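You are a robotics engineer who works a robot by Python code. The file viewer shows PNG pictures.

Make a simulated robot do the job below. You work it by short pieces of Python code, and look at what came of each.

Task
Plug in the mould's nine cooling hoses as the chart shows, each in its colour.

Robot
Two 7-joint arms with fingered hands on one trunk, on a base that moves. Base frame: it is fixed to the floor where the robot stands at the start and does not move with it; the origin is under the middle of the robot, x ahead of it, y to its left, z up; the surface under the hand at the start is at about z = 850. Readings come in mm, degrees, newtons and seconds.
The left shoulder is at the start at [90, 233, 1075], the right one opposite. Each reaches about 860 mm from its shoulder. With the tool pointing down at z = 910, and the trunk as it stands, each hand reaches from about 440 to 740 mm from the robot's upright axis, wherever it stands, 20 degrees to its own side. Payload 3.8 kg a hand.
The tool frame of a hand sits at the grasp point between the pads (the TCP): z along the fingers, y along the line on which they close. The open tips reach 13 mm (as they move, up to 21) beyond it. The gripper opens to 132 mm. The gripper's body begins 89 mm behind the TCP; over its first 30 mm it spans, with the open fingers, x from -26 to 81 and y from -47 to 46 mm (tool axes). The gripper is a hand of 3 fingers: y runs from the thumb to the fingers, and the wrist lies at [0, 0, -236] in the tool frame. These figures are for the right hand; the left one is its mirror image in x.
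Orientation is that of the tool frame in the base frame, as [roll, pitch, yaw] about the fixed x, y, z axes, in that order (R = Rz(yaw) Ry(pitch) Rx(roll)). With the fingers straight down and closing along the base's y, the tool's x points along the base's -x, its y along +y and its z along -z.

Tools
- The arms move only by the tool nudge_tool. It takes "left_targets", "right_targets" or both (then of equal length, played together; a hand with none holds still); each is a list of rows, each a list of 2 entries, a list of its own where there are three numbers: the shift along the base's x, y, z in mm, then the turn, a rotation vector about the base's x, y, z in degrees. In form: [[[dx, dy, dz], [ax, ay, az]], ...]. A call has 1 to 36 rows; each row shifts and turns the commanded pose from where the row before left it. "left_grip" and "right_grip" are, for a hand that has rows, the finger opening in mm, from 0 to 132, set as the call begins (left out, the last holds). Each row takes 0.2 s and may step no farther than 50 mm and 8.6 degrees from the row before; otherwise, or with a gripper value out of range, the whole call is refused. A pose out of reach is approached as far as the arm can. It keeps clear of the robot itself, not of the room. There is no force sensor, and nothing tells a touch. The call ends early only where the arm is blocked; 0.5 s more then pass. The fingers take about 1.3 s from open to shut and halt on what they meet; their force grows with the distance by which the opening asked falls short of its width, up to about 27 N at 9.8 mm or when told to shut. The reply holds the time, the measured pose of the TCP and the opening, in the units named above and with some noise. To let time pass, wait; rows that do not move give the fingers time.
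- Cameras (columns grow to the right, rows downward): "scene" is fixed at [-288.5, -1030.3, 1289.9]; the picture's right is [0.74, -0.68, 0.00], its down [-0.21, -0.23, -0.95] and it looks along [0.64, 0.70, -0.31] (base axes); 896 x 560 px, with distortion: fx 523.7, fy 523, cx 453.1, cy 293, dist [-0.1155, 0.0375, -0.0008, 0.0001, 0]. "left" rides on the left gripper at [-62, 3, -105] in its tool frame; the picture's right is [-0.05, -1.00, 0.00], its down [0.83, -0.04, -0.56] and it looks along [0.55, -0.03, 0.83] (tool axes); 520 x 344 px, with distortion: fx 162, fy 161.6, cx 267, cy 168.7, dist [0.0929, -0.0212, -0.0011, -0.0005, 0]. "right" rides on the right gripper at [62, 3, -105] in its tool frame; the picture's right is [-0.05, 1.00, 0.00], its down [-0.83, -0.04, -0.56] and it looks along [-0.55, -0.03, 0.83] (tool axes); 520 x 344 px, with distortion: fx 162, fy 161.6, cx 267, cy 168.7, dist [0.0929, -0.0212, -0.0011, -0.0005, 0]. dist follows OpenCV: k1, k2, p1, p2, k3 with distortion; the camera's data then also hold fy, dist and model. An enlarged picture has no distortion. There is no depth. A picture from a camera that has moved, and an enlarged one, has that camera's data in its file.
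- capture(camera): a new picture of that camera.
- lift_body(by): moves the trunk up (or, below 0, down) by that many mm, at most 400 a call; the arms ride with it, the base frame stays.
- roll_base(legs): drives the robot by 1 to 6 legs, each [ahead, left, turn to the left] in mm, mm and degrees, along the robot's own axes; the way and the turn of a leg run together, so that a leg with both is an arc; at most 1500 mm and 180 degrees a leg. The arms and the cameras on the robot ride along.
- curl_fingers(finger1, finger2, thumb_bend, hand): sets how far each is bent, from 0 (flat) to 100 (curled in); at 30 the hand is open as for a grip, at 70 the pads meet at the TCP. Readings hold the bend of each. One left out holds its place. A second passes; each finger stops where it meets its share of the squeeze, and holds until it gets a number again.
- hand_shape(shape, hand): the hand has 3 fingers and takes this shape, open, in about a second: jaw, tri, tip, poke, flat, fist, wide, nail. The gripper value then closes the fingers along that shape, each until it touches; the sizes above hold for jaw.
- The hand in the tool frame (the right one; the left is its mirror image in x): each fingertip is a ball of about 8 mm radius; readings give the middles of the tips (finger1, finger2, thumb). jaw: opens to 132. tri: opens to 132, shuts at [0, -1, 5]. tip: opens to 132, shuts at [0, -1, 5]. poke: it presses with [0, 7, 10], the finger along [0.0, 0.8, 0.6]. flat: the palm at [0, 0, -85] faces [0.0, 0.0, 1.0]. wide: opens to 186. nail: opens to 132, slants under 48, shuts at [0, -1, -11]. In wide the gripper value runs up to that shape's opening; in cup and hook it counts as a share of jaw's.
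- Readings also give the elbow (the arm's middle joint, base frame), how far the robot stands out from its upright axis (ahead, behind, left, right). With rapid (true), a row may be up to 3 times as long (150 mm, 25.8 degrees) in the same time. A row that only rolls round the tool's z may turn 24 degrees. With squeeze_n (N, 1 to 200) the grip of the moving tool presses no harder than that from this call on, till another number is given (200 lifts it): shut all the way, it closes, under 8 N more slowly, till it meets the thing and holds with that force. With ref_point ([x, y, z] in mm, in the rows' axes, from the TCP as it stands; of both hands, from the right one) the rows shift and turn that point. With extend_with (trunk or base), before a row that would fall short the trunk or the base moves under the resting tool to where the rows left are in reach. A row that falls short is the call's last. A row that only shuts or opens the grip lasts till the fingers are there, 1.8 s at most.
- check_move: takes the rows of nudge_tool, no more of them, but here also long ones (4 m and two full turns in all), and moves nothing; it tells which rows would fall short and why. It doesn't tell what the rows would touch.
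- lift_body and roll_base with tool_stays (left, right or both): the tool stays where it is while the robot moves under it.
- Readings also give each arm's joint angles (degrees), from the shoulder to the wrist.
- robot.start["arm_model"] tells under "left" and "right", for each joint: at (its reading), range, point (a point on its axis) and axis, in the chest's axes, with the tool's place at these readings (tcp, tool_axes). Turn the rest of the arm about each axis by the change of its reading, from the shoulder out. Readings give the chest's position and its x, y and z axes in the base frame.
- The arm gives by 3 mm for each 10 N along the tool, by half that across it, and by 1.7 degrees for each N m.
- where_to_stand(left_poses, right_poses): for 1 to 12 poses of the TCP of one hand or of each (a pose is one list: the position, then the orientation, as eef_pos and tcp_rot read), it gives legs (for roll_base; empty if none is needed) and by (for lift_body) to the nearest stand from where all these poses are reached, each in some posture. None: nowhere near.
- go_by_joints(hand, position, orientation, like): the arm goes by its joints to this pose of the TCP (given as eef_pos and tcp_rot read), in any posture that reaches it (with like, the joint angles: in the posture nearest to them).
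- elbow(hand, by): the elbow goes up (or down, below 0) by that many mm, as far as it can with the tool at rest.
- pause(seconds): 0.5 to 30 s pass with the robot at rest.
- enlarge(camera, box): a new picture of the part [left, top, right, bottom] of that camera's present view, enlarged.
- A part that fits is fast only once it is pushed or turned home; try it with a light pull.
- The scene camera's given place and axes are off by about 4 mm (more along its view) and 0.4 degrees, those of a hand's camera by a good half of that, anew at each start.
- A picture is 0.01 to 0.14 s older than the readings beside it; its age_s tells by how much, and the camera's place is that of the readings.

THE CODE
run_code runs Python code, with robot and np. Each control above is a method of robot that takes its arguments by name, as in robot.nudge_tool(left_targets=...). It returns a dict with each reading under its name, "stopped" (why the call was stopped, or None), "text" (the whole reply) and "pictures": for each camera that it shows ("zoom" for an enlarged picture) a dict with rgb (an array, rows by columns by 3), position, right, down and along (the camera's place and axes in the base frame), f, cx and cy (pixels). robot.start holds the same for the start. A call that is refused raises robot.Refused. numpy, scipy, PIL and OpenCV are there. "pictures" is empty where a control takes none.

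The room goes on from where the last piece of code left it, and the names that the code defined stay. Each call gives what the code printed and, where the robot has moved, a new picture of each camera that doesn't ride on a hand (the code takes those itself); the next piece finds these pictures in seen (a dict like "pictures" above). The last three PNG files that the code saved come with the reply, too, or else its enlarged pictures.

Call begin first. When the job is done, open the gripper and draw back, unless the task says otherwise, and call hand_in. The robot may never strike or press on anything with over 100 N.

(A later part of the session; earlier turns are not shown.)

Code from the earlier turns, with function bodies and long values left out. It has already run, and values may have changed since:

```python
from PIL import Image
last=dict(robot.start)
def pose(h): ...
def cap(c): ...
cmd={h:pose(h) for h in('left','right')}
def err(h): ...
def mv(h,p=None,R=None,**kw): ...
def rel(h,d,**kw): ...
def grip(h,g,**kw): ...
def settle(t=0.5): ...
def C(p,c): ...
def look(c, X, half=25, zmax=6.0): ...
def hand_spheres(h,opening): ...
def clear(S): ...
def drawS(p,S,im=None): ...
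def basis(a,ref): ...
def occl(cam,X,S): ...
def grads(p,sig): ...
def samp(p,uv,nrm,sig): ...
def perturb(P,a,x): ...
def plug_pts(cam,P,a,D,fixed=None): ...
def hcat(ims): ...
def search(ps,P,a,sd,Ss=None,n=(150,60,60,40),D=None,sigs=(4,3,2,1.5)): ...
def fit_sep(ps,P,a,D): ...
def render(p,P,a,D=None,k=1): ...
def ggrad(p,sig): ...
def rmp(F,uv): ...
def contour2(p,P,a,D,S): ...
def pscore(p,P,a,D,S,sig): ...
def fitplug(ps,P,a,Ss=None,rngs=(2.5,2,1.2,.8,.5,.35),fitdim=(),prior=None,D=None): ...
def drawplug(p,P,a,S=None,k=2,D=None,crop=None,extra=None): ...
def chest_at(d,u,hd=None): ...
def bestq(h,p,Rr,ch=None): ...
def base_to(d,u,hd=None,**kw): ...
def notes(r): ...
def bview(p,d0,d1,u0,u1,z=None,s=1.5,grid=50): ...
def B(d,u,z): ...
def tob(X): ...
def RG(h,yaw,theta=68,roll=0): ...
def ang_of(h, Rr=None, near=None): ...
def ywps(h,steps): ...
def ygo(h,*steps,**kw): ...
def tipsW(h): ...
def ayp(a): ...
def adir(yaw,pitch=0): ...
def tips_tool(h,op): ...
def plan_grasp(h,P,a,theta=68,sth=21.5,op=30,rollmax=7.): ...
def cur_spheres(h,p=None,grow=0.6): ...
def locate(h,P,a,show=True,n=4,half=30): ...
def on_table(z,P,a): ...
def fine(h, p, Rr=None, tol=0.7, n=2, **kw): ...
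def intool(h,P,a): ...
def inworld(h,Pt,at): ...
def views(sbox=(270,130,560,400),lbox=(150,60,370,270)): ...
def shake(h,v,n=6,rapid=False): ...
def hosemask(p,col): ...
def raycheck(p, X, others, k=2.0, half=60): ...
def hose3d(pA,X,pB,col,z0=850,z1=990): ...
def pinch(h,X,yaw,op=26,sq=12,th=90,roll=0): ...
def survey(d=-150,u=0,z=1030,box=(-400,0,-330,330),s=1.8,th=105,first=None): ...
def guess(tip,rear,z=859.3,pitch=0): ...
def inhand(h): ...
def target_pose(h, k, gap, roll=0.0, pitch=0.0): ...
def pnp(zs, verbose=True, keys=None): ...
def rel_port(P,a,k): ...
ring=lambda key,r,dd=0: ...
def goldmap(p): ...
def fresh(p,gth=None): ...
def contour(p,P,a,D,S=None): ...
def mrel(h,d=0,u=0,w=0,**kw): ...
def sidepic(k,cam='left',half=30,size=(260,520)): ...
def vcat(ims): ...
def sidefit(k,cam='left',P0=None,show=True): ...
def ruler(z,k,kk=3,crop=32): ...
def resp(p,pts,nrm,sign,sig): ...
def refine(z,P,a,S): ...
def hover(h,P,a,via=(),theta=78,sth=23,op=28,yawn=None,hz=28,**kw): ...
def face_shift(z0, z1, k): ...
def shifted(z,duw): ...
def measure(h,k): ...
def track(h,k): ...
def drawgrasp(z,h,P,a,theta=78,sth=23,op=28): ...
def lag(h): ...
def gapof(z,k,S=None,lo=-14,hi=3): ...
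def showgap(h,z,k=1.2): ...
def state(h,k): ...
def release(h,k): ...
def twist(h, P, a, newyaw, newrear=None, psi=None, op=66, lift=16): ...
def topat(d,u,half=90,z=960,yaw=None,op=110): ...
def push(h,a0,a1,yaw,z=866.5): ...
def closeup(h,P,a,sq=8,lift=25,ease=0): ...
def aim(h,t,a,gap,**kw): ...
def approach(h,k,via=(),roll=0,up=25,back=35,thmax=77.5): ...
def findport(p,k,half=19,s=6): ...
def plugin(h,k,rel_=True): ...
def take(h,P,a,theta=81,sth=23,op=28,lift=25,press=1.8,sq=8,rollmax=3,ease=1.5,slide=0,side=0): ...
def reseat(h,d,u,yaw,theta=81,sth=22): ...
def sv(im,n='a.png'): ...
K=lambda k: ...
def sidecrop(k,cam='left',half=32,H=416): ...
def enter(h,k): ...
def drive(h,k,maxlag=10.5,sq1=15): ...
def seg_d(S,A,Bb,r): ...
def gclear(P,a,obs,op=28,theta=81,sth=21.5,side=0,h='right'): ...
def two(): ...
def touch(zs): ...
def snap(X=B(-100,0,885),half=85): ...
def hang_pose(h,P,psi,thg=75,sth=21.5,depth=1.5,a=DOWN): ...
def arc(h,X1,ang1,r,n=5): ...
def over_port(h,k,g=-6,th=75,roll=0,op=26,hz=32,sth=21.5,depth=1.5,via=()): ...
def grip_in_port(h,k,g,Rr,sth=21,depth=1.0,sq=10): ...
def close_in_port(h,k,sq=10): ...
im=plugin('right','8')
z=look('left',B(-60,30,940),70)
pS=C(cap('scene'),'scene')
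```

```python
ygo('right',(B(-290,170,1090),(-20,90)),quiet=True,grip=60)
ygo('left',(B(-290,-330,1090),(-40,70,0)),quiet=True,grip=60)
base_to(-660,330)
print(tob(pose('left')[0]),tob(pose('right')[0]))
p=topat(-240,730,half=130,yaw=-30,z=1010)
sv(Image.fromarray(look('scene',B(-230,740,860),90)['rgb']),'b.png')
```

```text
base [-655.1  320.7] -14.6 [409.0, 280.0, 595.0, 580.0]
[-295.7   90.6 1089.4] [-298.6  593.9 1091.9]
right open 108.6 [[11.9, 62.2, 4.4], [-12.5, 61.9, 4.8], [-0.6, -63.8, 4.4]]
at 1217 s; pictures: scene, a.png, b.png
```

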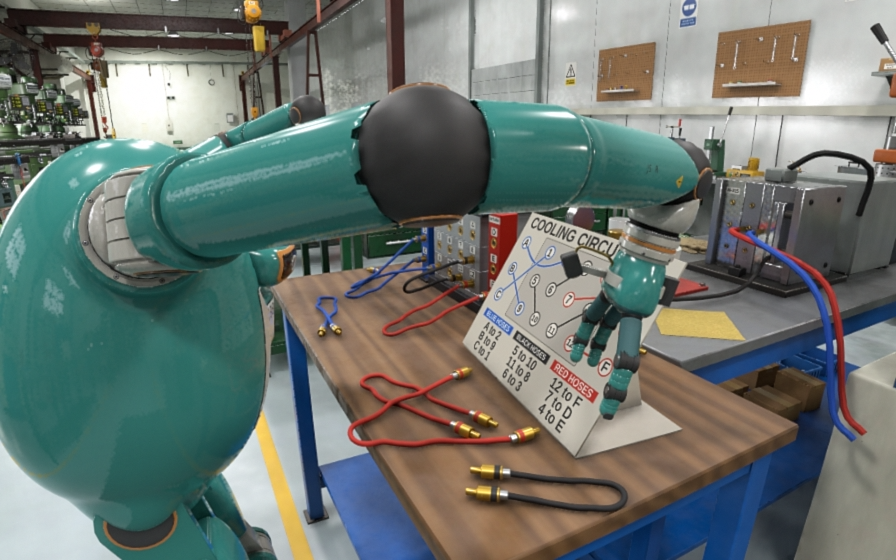

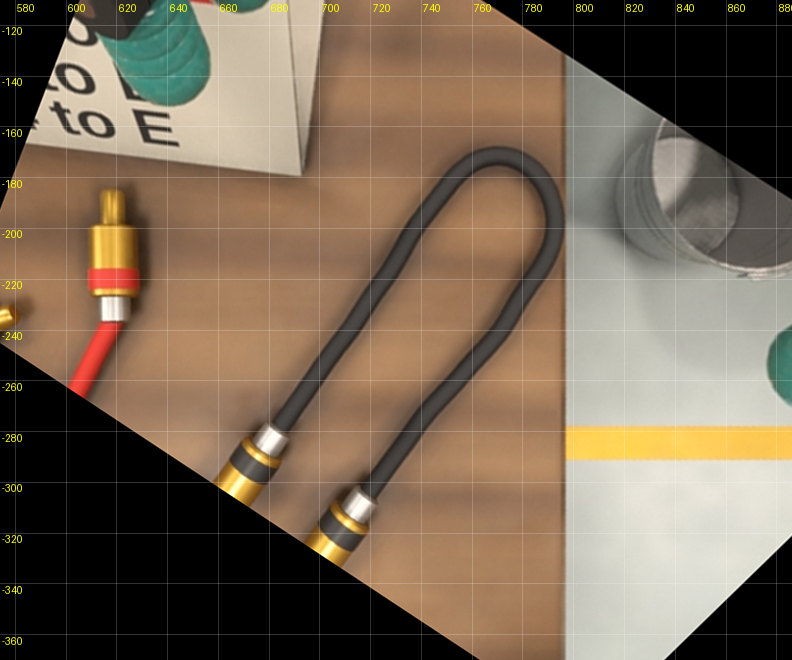

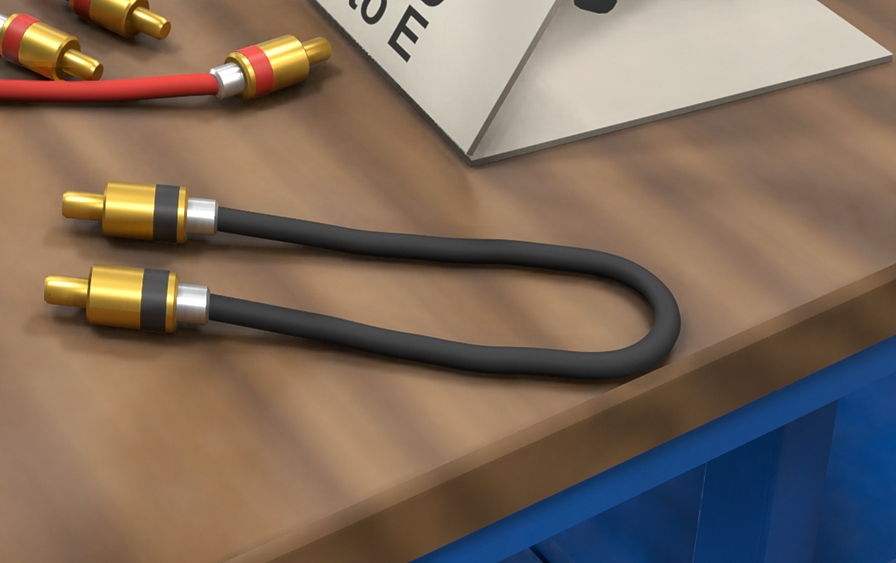

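```python
ang=(-175,90,2); Rr=RG('right',*ang)
def tcp_for_thumb(d,u,z,op,Rr): return B(d,u,z)-Rr@tips_tool('right',op)[2]
p0=tcp_for_thumb(-196,774,860.8,26,Rr)
okk=ygo('right',(B(-230,790,980),(-100,92)),(p0+[0,0,60],ang),(p0+[0,0,25],ang),grip=26,squeeze_n=200); settle()
z=look('right',B(-196,785,855),45)
S=hand_spheres('right',26)[[0,12,24]]
sv(hcat([drawS(z,np.c_[p0+S[:,:3]@Rr.T,S[:,3]]).rotate(180),bview(z,-250,-140,730,850,z=854.3,s=3.5,grid=10),bview(z,-250,-140,730,850,z=850.3,s=3.5,grid=10)]))
```

```text
right [ 195.  -795.1  890.9] [177.9   0.   -9.7] e [-0.3  1.6  0.6] [-0.1  0.   0.2] open 25.9 q [87.9, 83.9, -100.2, 85.6, 102.6, -65.5, 101.1]
at 1222 s; pictures: scene, a.png
```

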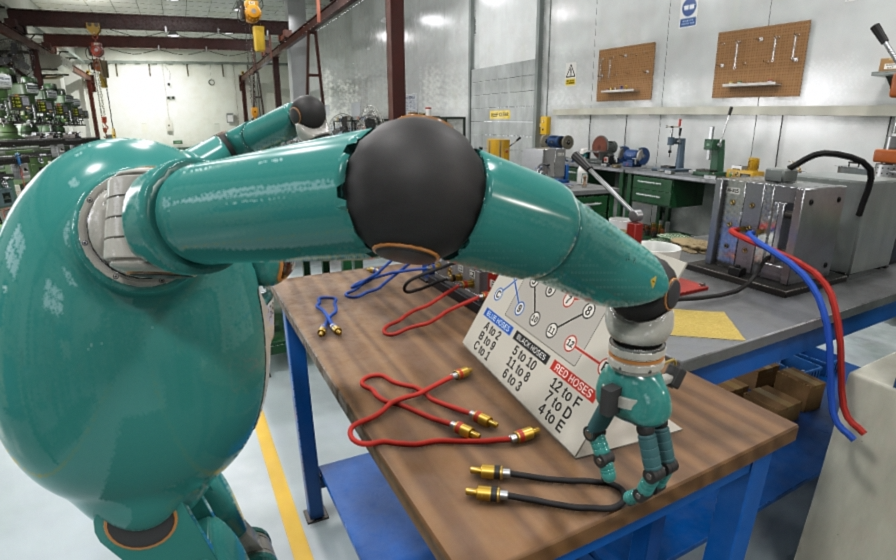

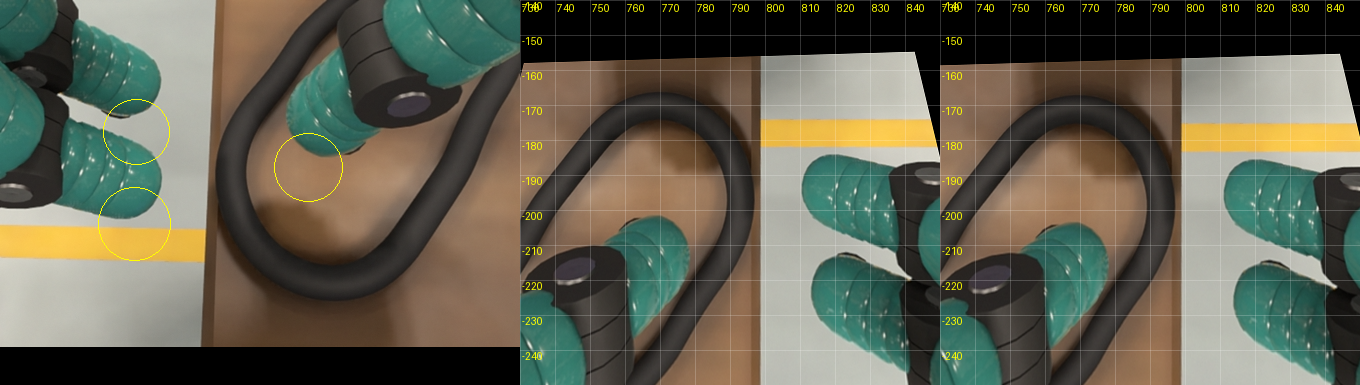

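```python
mv('right',p0+[0,0,8],step=6,quiet=True); e=np.clip(err('right')[0],-3,3)
mv('right',p0-e-[0,0,0.3],step=4,quiet=True); print(tipsW('right')[:,2])
p1=tcp_for_thumb(-190,815,860.0,26,Rr)
mv('right',p1-e,step=5,quiet=True); print(tob(tipsW('right')[2]))
z1=look('right',B(-190,825,855),45); s1=look('scene',B(-200,810,860),50)
sv(hcat([Image.fromarray(z1['rgb']).rotate(180),Image.fromarray(s1['rgb'])]))
```

```text
[861.3 861.5 860.4]
[-189.6  812.9  859.3]
at 1226 s; pictures: scene, a.png
```

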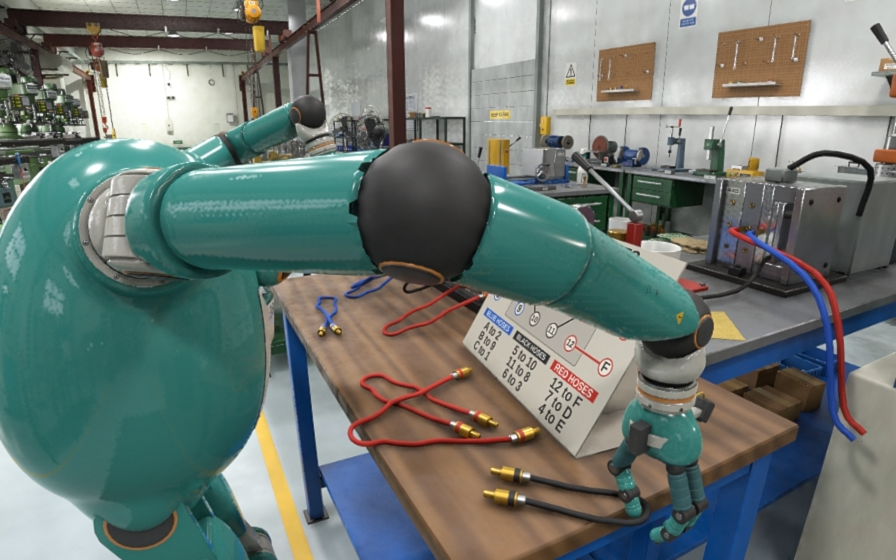

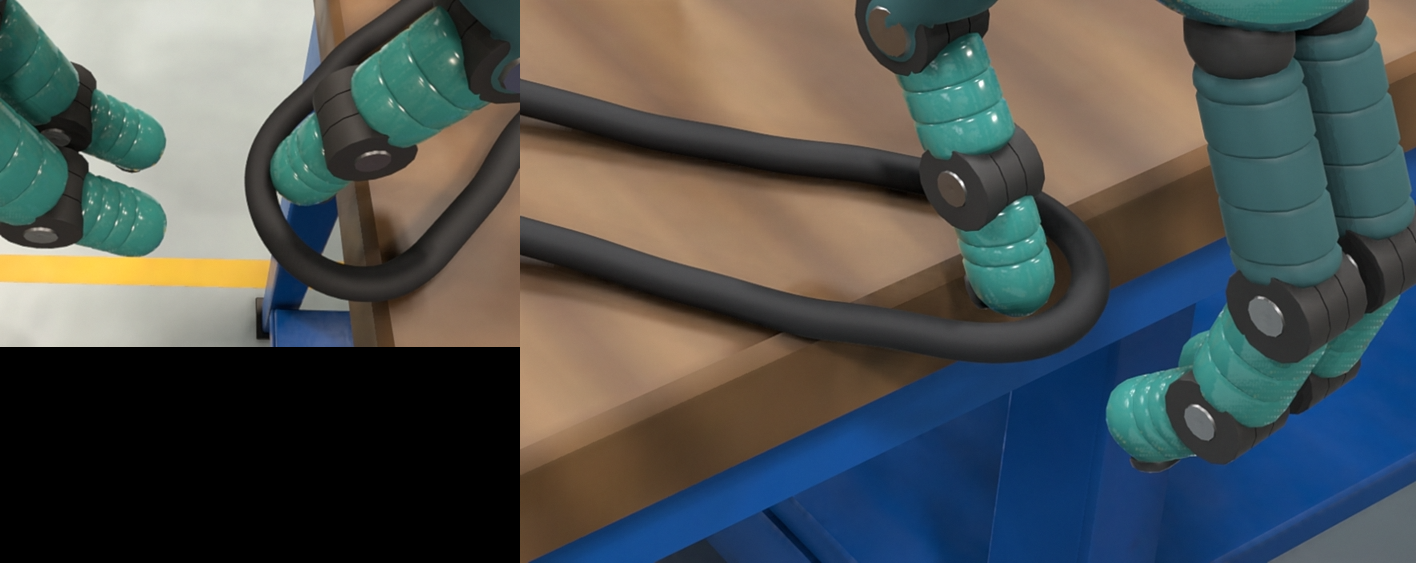

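```python
p1=tcp_for_thumb(-190,818,848.0,26,Rr)
mv('right',p1-e,step=4,quiet=True); print(tob(tipsW('right')[2]),err('right')[0])
z1=look('right',B(-190,830,855),45)
grip('right',0,squeeze_n=10); settle()
z2=look('right',B(-190,830,855),45)
ygo('right',(cmd['right'][0]+[0,0,35],None),(B(-215,790,930),(-165,90)),step=8,quiet=True,fm=-5)
ims=[]; snap(B(-250,750,900),100)
sv(hcat([Image.fromarray(z['rgb']).rotate(180) for z in (z1,z2)]+ims))
```

```text
[-189.1  816.5  847.1] [ 1.4  0.1 -0.5]
right open 0.1 [[12.2, 7.8, 7.9], [-11.6, 6.6, 6.9], [0.0, -9.7, 5.5]]
at 1233 s; pictures: scene, a.png
```

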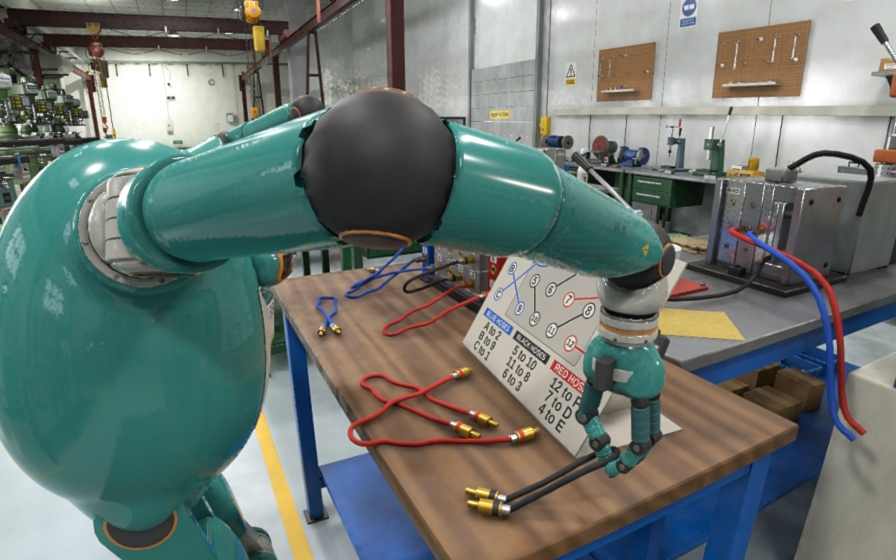

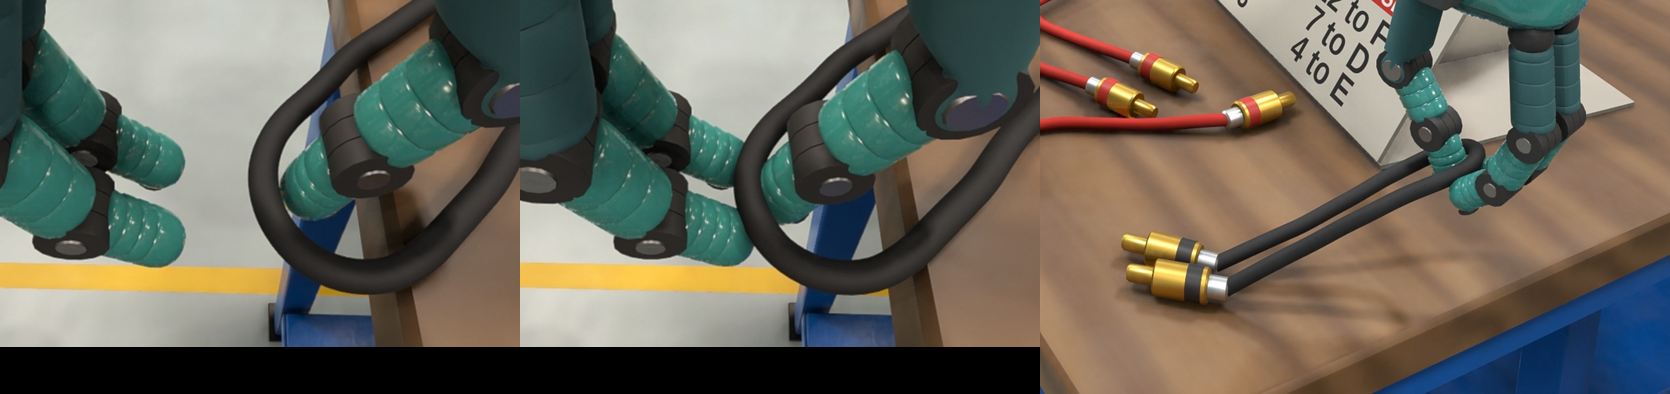

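```python
ygo('right',(B(-255,750,1000),(-160,90)),(B(-285,715,1075),(-140,90)),(B(-290,620,1125),(-110,88)),step=12,quiet=True); settle(1.5)
print(last['right_fingertips'],last['right_joint angles'])
ims=[]; snap(B(-290,620,1020),150)
sv(hcat(ims+[Image.fromarray(look('left',B(-290,620,1020),150)['rgb']).rotate(180)]))
```

```text
[[12.1, 7.1, 7.1], [-11.7, 9.1, 7.4], [-0.1, -7.4, 4.7]] [110.3, 88.6, -81.3, 114.6, 114.3, -96.6, 70.2]
at 1242 s; pictures: scene, a.png
```

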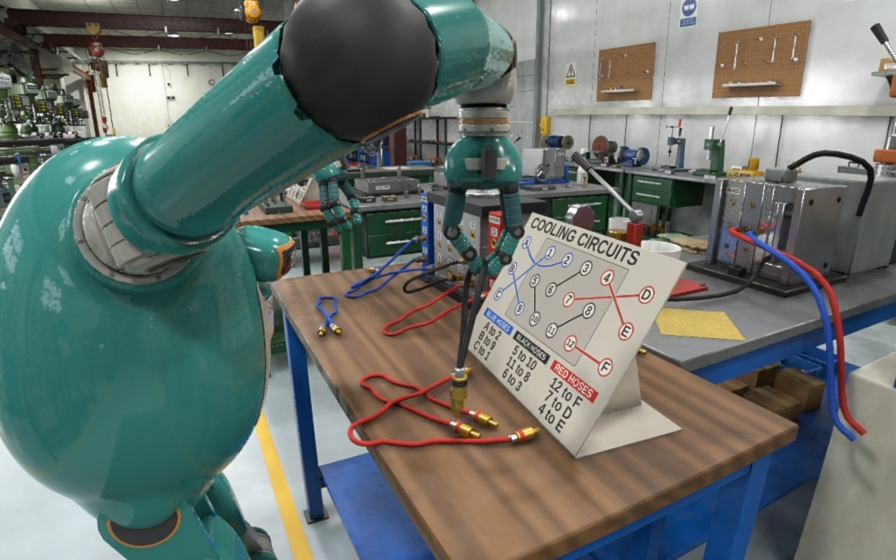

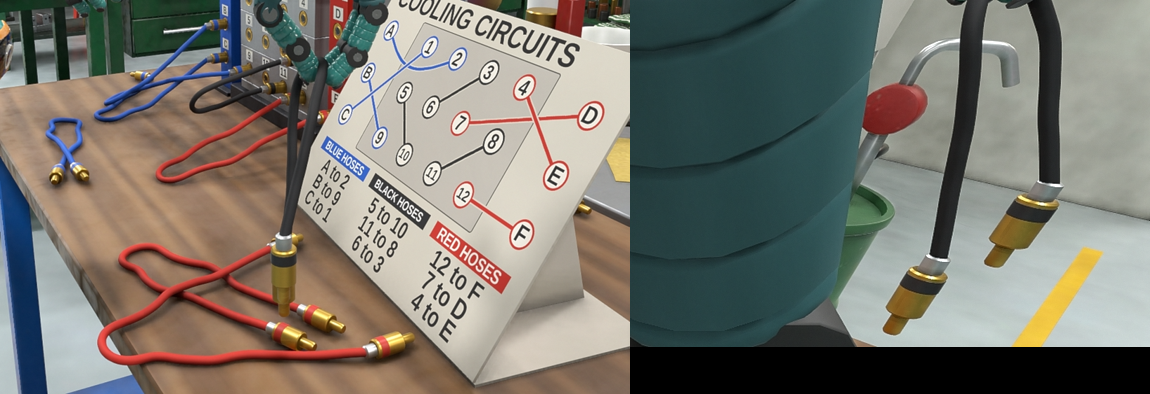

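```python
base_to(-655,-100)
print(tob(pose('left')[0]),tob(pose('right')[0]))
ygo('left',(B(-200,-350,1070),(-70,55,0)),(B(-125,-350,1040),(-85,50,0)),quiet=True,grip=125)
ygo('right',(B(-260,90,1125),(-10,88)),(B(-190,-25,1125),(85,88)),(B(-110,-25,1105),(88,88)),step=14,astep=5); settle(2)
sv(hcat([Image.fromarray(look('scene',B(-130,-25,980),140)['rgb']),Image.fromarray(look('left',B(-130,-25,960),140)['rgb']).rotate(180).resize((840,560))]))
```

```text
base [-651.4 -110.8] -15.0 [422.0, 280.0, 598.0, 577.0]
[-290.7 -338.  1090.2] [-287.5  193.9 1125.2]
right [ 486.3  -27.6 1107.7] [ 179.9    2.  -106.9] e [-1.4 -1.4  2.7] [0.  0.1 0. ] open 0.1 q [106.2, 39.4, -67.0, 67.0, 99.0, -101.8, -125.9]
at 1266 s; pictures: scene, a.png
```

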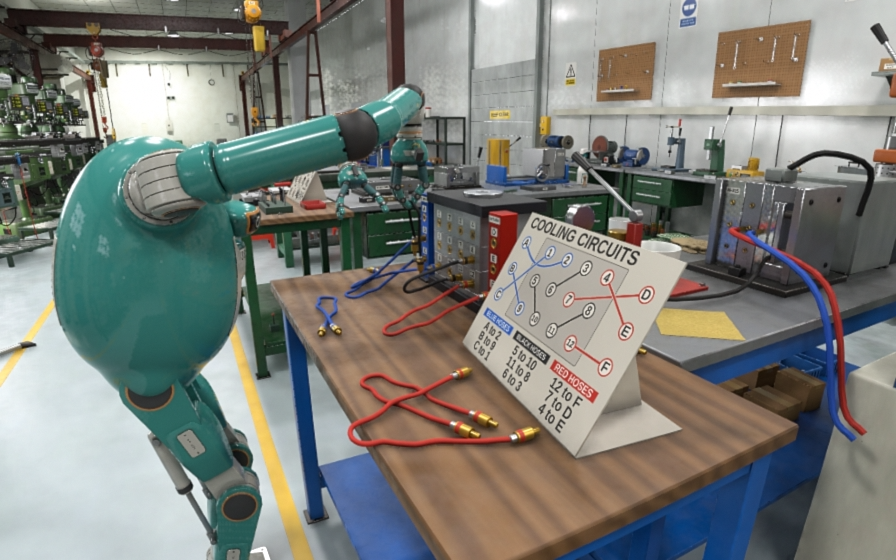

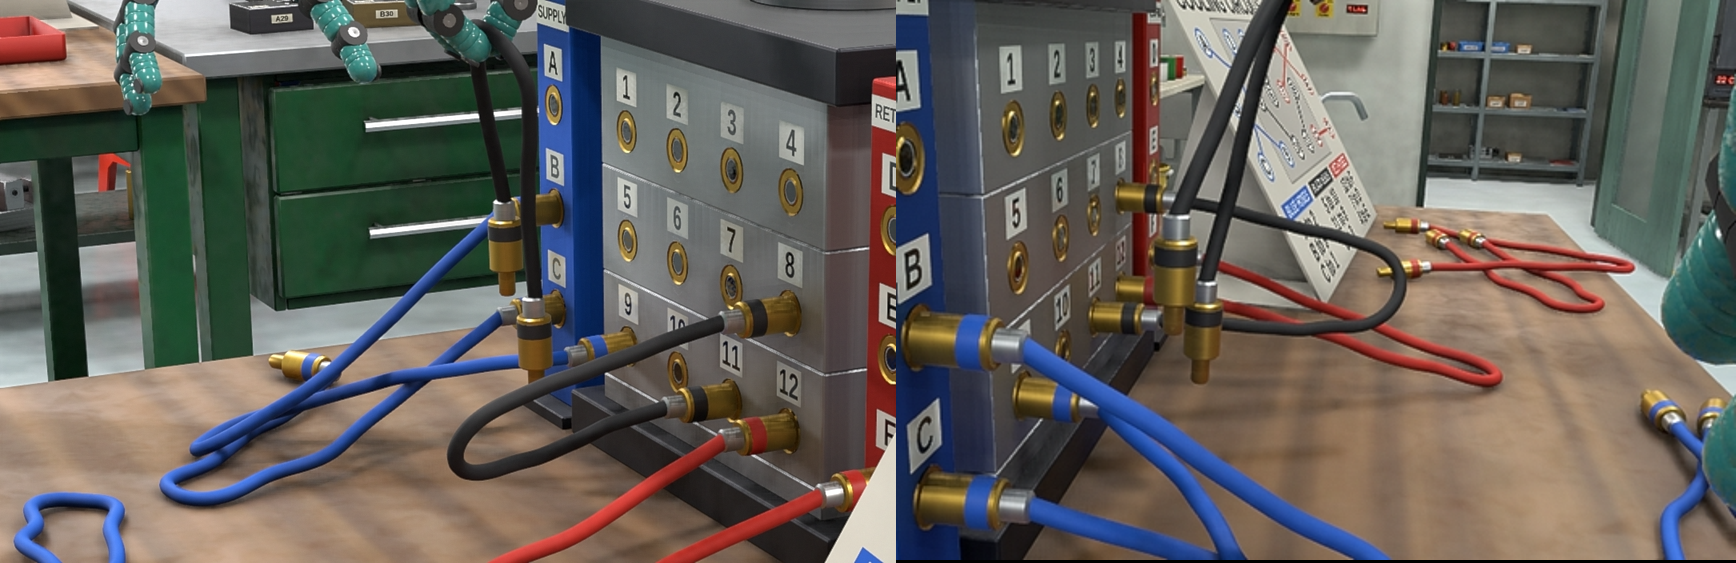

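```python
ims=[]
ygo('right',(B(-158,-18,1085),None),step=8,quiet=True); settle(1.5)
ygo('right',(B(-160,-18,1052),None),(B(-190,-18,1035),None),(B(-230,-18,1000),(88,88,8)),step=8,quiet=True); snap(B(-190,-20,920),110)
ygo('right',(B(-280,-18,955),None),(B(-312,-18,915),None),step=9,quiet=True); snap(B(-190,-20,920),110)
ygo('right',(B(-330,-18,882),(88,88,0)),step=7,quiet=True); snap(B(-220,-20,900),110)
sv(hcat(ims)); sv(Image.fromarray(look('left',B(-220,-20,880),110)['rgb']).rotate(180),'b.png')
```

```text
at 1279 s; pictures: scene, a.png, b.png
```

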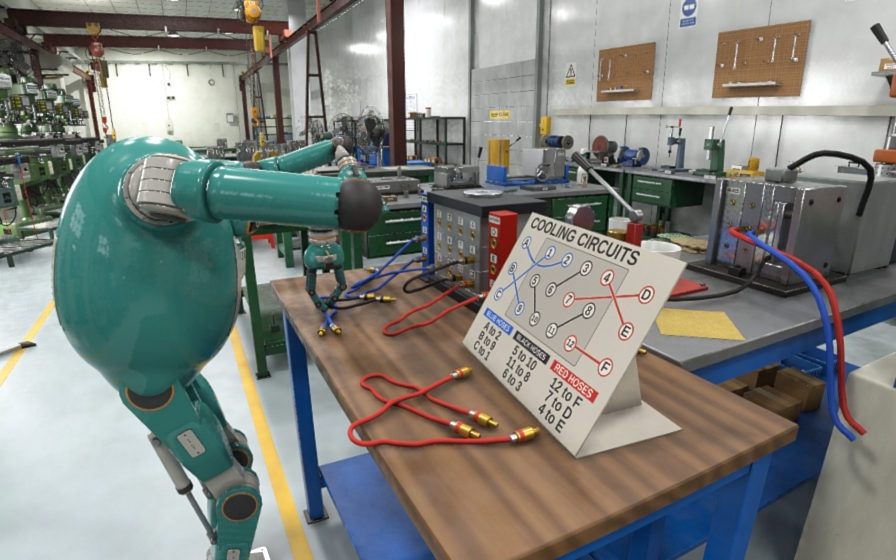

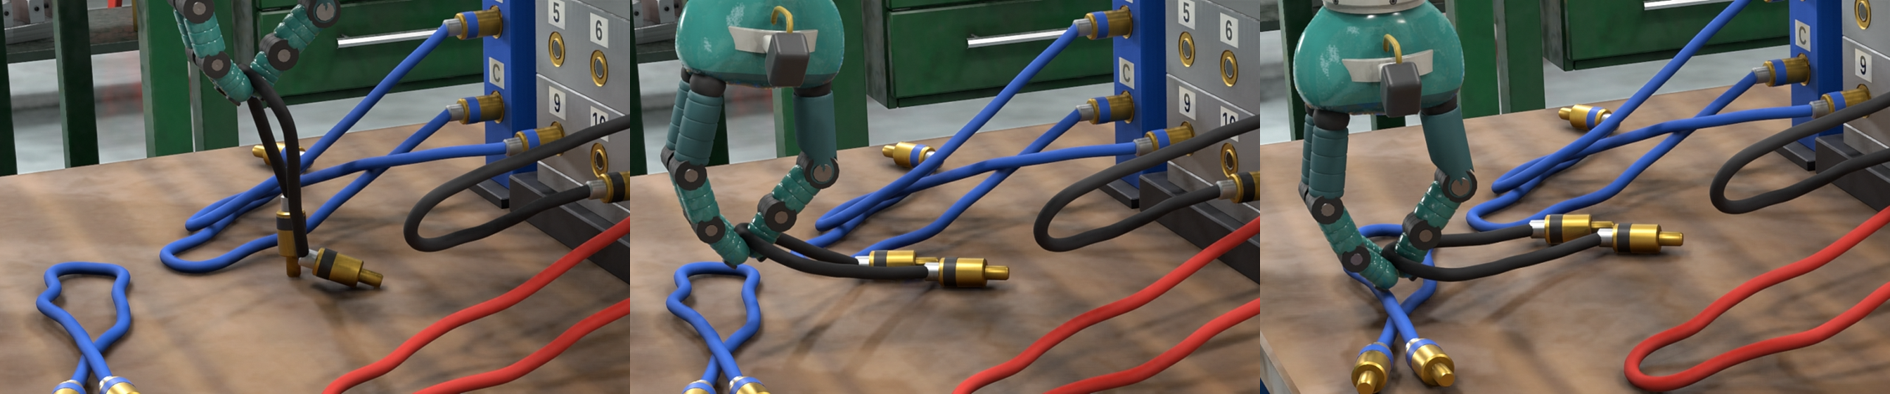

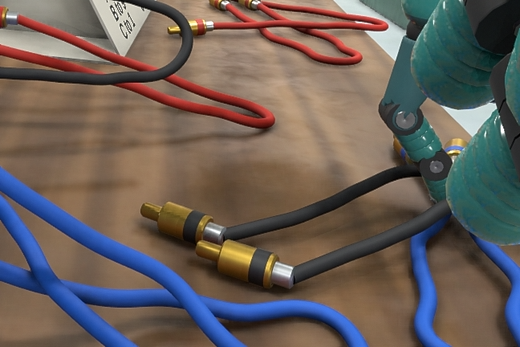

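```python
grip('right',30,squeeze_n=200); settle(); rel('right',[0,0,12],quiet=True,step=4); rel('right',[0,0,60],quiet=True,step=12)
ims=[]; snap(B(-220,-20,900),110); sv(ims[0],'b.png')
p=topat(-225,-25,half=125,yaw=0,z=1010)
```

```text
right open 30.8 [[11.8, 22.9, 5.3], [-12.1, 22.4, 4.9], [-0.8, -24.2, 4.6]]
right open 109.8 [[12.0, 62.4, 5.1], [-12.0, 63.5, 6.5], [0.3, -64.0, 4.6]]
at 1287 s; pictures: scene, b.png, a.png
```

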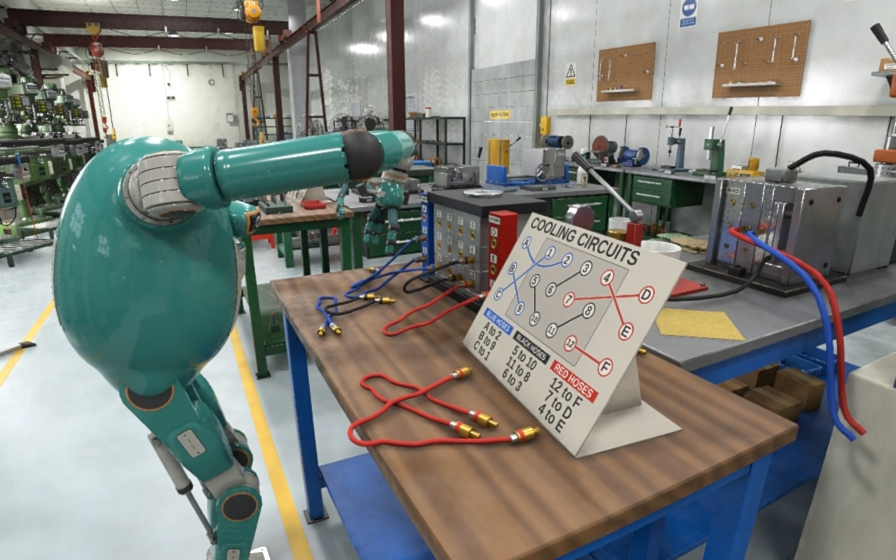

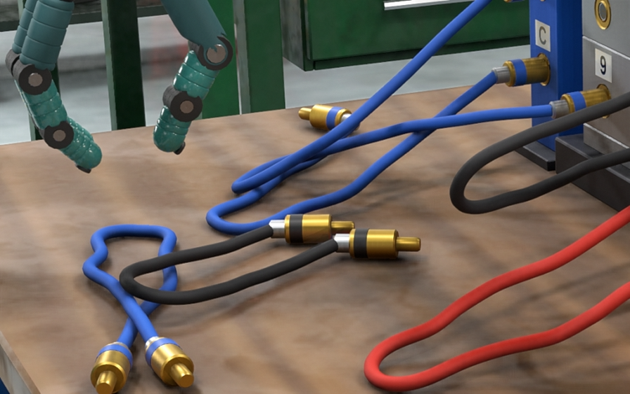

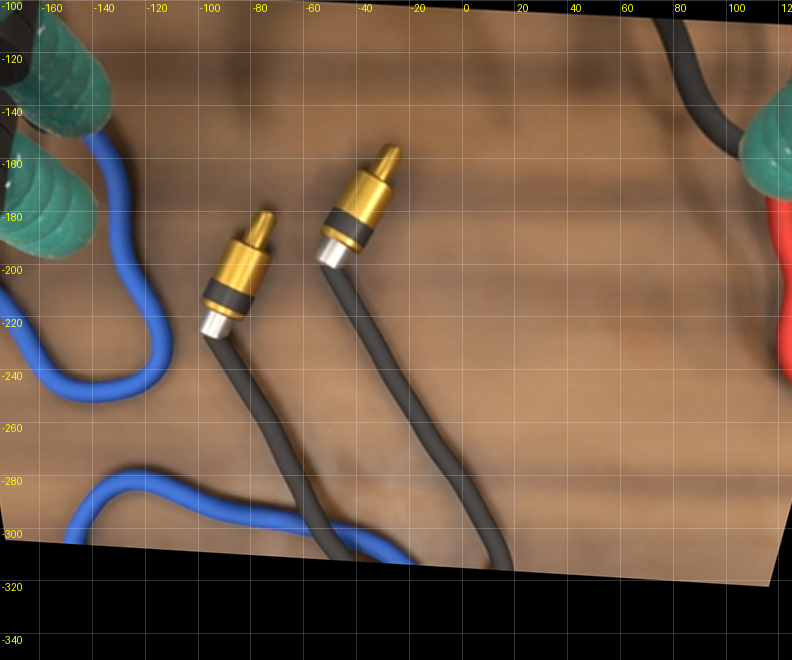

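```python
P,a=guess((-156,-25),(-200.5,-51.5))
P,a,im=hover('right',P,a,theta=82,hz=30,op=24)
im2=take('right',P,a,theta=82,sth=21,op=24,press=1.3,ease=0.7,sq=9,rollmax=4,side=-2); sv(im2,'b.png')
if last['right_opening']>8 and last['right_opening']<18:
    im=approach('right','10',via=[(B(-140,-35,912),(-5,80))],up=10); sv(im)
```

```text
plug [-167.7  -34.8  857.4] [-30.    0.8] scores [0.193, 0.192, 0.192, 0.192]
on table [-169.   -35.5  859.6] -0.0171 q [94.2, 42.9, -86.1, 102.0, 80.8, -75.1, 21.6]
standing [-2.2 -0.7  0.5]
zo 2.1 ang [-30.  82.   4.] at [1.7 1.4 0. ] cmd [ 2.2  0.7 -1.8] tips z [860.1 863.2 860. ]
plug [-167.   -36.5  858.1] [-30.3   0.1] scores [0.191]
plug moved 2.0
right open 13.2 [[11.3, 13.9, 4.4], [-11.9, 14.8, 4.4], [0.0, -14.5, 3.7]]
settled 12.9 [[11.3, 13.9, 4.4], [-11.9, 14.8, 4.4], [0.0, -14.5, 3.7]] [860.7 863.9 860.9]
lifted 12.6 [[11.3, 13.9, 4.4], [-11.9, 14.8, 4.4], [0.0, -14.5, 3.7]]
plug [-166.1  -31.8  877.9] [-32.5  -0.8] scores [0.196, 0.195, 0.194]
in hand P [-23.9  -1.9  16.1] theta 81.6 side -2.6 s [37.2 14.3 24.9] rad [15.5 18.8 16.3] lat [24.2 31.2 32.4]
q [96.8, 37.8, -85.2, 75.9, 85.4, -72.6, -32.7] 12.6 pitch 4.1
tip [-32.8  -0.2   2. ] ang [-0.6  2.9] port off [0.3 0.5] score 0.253 theta 80.4 s [35.3 12.5 22.8]
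tip [-20.3  -1.    0.3] ang [0.4 3.3] port off [-0.7  0.8] score 0.241 theta 80.0 s [34.5 11.7 22.1]
at 1302 s; pictures: scene, b.png, a.png
```

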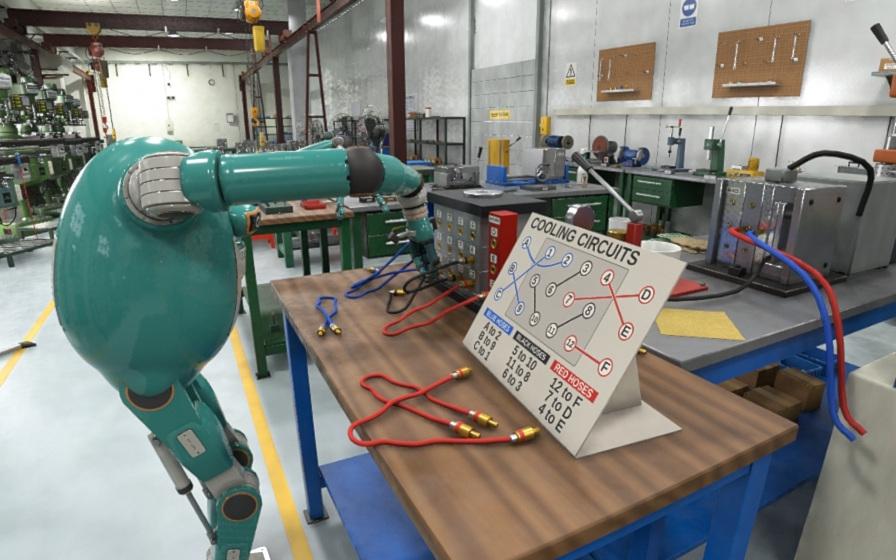

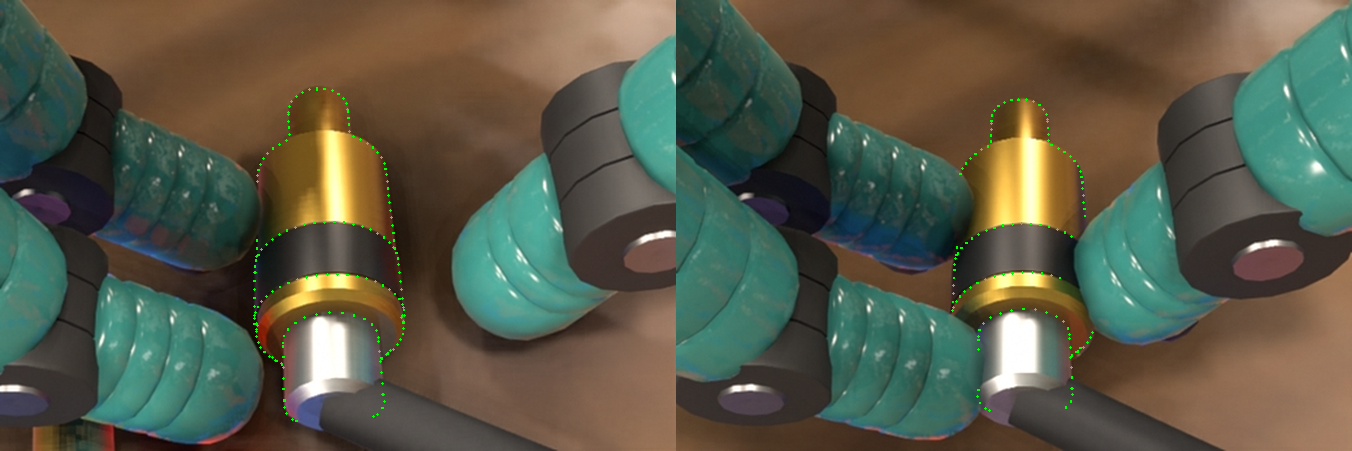

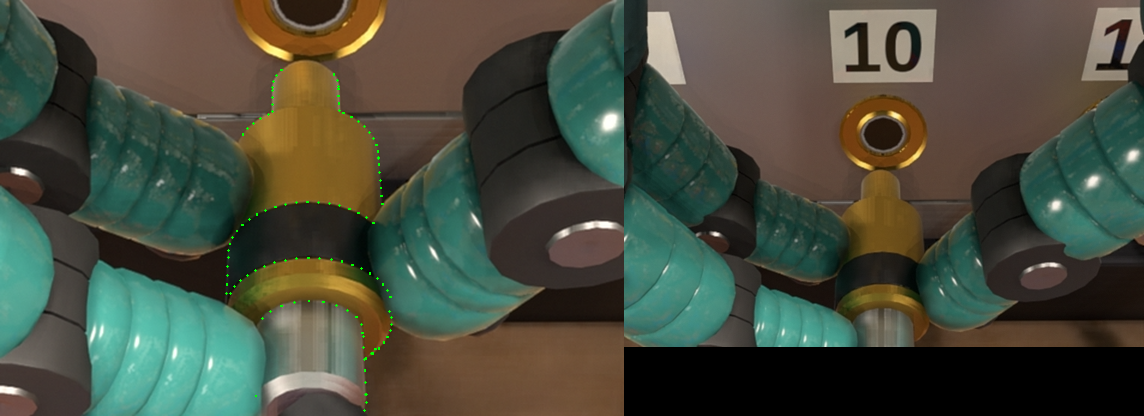

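```python
im=plugin('right','10'); sv(im)
```

```text
track tip [-2.7  0.2  0.4] ang [0.4 3.2] match 0.98
track tip [ 5.2 -0.3  1.1] ang [0.5 2.9] match 0.94
  gap -9.7 tilt [ 0.5 -0.8] 0.249 lag [ 1.4 -0.6 -0.8] open 12.6
track tip [ 9.5 -1.2  1.1] ang [0.6 2.8] match 0.92
  gap -6.5 tilt [-0.6 -0.7] 0.252 lag [ 2.3  1.1 -0.6] open 12.6
right open 12.7 [[11.3, 13.9, 4.4], [-12.1, 13.7, 4.1], [0.6, -13.5, 3.5]]
track tip [10.7 -1.7  1. ] ang [0.5 2.7] match 0.9
  gap -5.7 tilt [-3.1  2.8] 0.237 lag [4.3 1.5 1.4] open 12.7
track tip [12.6 -1.6  1.6] ang [0.6 2.4] match 0.79
  gap -4.1 tilt [-2.4 -2.4] 0.237 lag [6.6 1.5 0.6] open 12.6
right open 13.2 [[11.3, 13.9, 4.4], [-12.1, 13.7, 4.1], [0.5, -12.1, 2.9]]
track tip [14.8 -1.2  2.6] ang [0.7 2.6] match 0.64
  gap -1.8 tilt [-1.2 -3.2] 0.246 lag [4.9 1.6 0.1] open 13.2
track tip [16.1 -1.2  1.9] ang [0.6 2.5] match 0.64
  gap -0.6 tilt [-1.4 -3.4] 0.246 lag [6.4 2.2 0.1] open 13.2
track tip [16.8 -1.   1.6] ang [0.7 2.8] match 0.63
  gap -0.1 tilt [-0.9 -3.2] 0.245 lag [8.3 2.4 0.2] open 13.2
track tip [13.4  0.6  4.6] ang [0.4 3.7] match 0.72
  gap -2.0 tilt [ 0.5 -3.1] 0.24 lag [-3.1  0.2 -1.2] open 12.5
pull: moved [0.3 1.5 1.3]
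right open 28.4 [[11.8, 22.2, 5.0], [-11.5, 22.6, 4.6], [0.2, -22.1, 4.6]]
SEATED gap 0.4 [ 0.6 -2.1] 0.227 match 0.91
at 1316 s; pictures: scene, a.png
```

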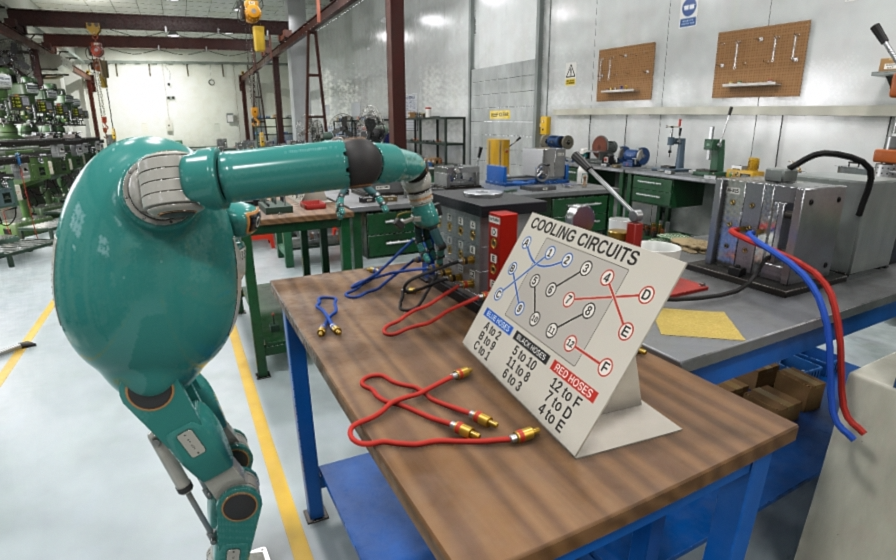

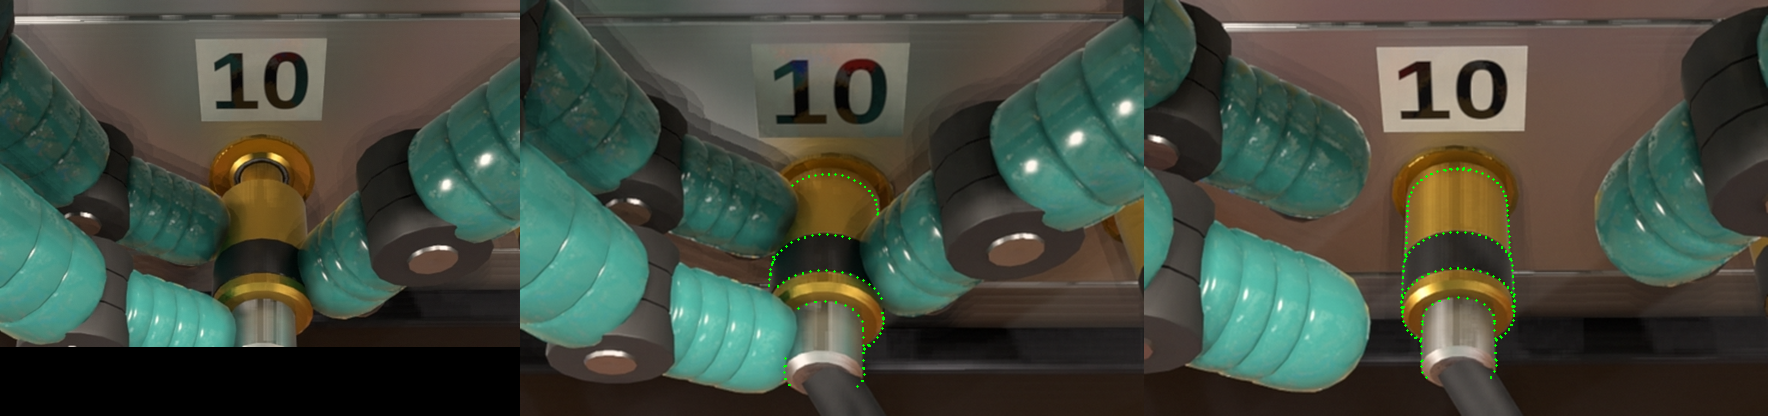

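```python
ygo('right',(B(-110,-30,1020),(0,85)),quiet=True)
p=topat(-125,-20,half=115,yaw=0,z=1020)
pS=look('scene',B(-110,-10,890),80); pL=look('left',B(-110,-10,885),80)
sv(hcat([Image.fromarray(pL['rgb']).rotate(180).resize((840,560)),Image.fromarray(pS['rgb'])]),'b.png')
```

```text
right open 108.7 [[11.8, 63.0, 5.3], [-11.6, 62.1, 5.5], [-0.3, -64.1, 3.8]]
at 1320 s; pictures: scene, a.png, b.png
```

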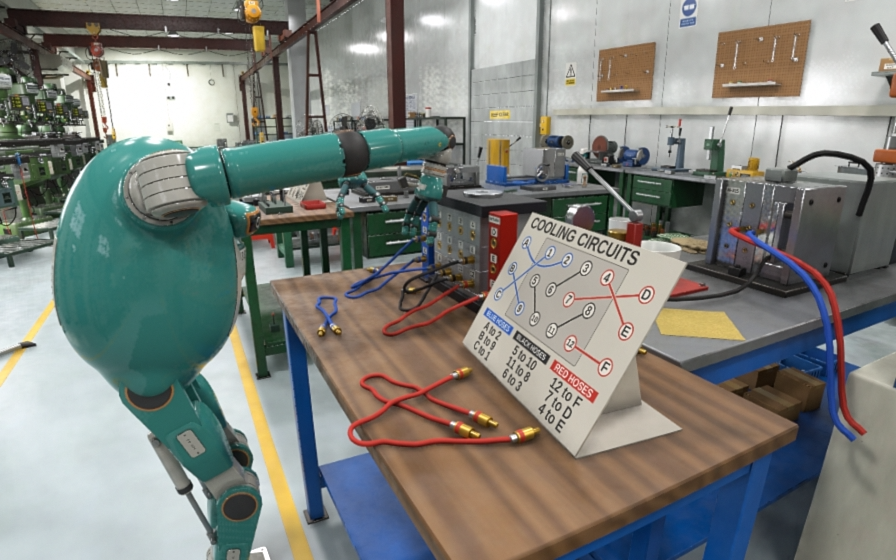

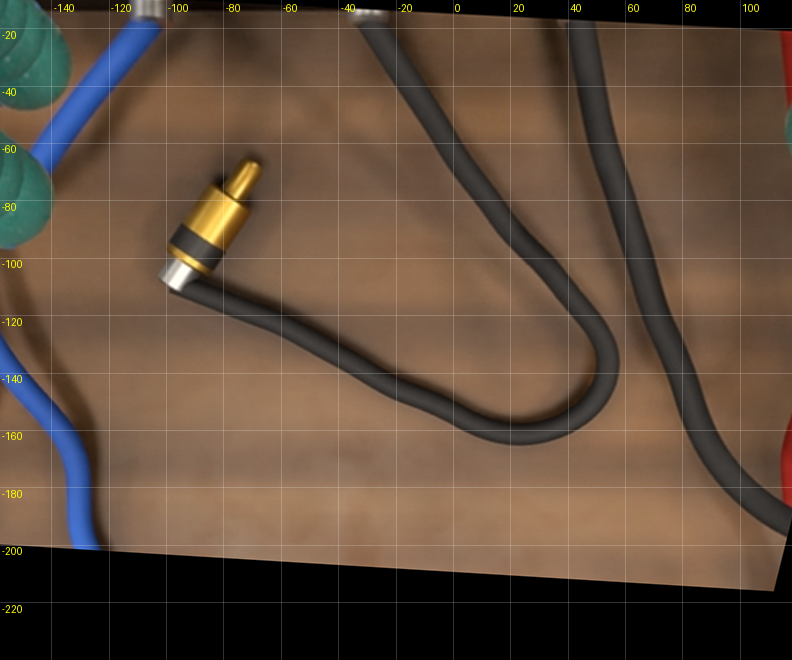

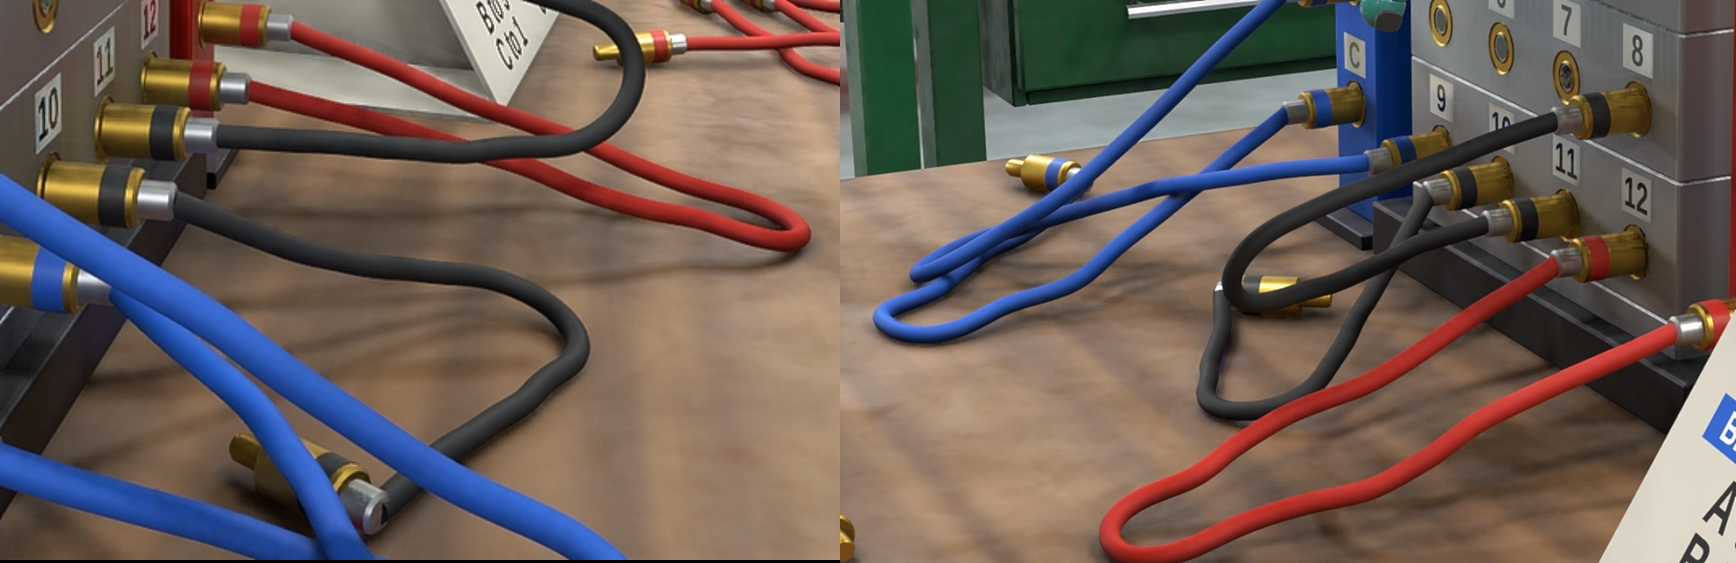

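```python
P,a=guess((-66,-69),(-110,-99))
P,a,im=hover('right',P,a,theta=81,hz=34,op=24)
im2=take('right',P,a,theta=81,sth=20.5,op=24,press=1.3,ease=0.7,sq=9,rollmax=4); sv(im2,'b.png')
if last['right_opening']>8 and last['right_opening']<18:
    im=approach('right','5',via=[(B(-105,-80,930),(-20,78))],up=-5,back=25,thmax=74); sv(im)
```

```text
plug [-77.5 -78.7 857.1] [-34.1   1.1] scores [0.267, 0.267, 0.267, 0.267]
on table [-78.9 -79.6 859.7] -0.0195 q [100.0, 28.5, -90.0, 72.0, 89.3, -73.0, 9.5]
standing [-2.4 -0.5  1.6]
zo 2.3 ang [-34.1  81.    4. ] at [-0.6  1.1  0.2] cmd [ 2.4  0.5 -2.9] tips z [860.8 863.7 860.2]
plug [-81.5 -79.9 866.6] [-34.6  18.8] scores [0.248]
plug moved 9.9
NOT CLOSING
at 1325 s; pictures: scene, b.png
```

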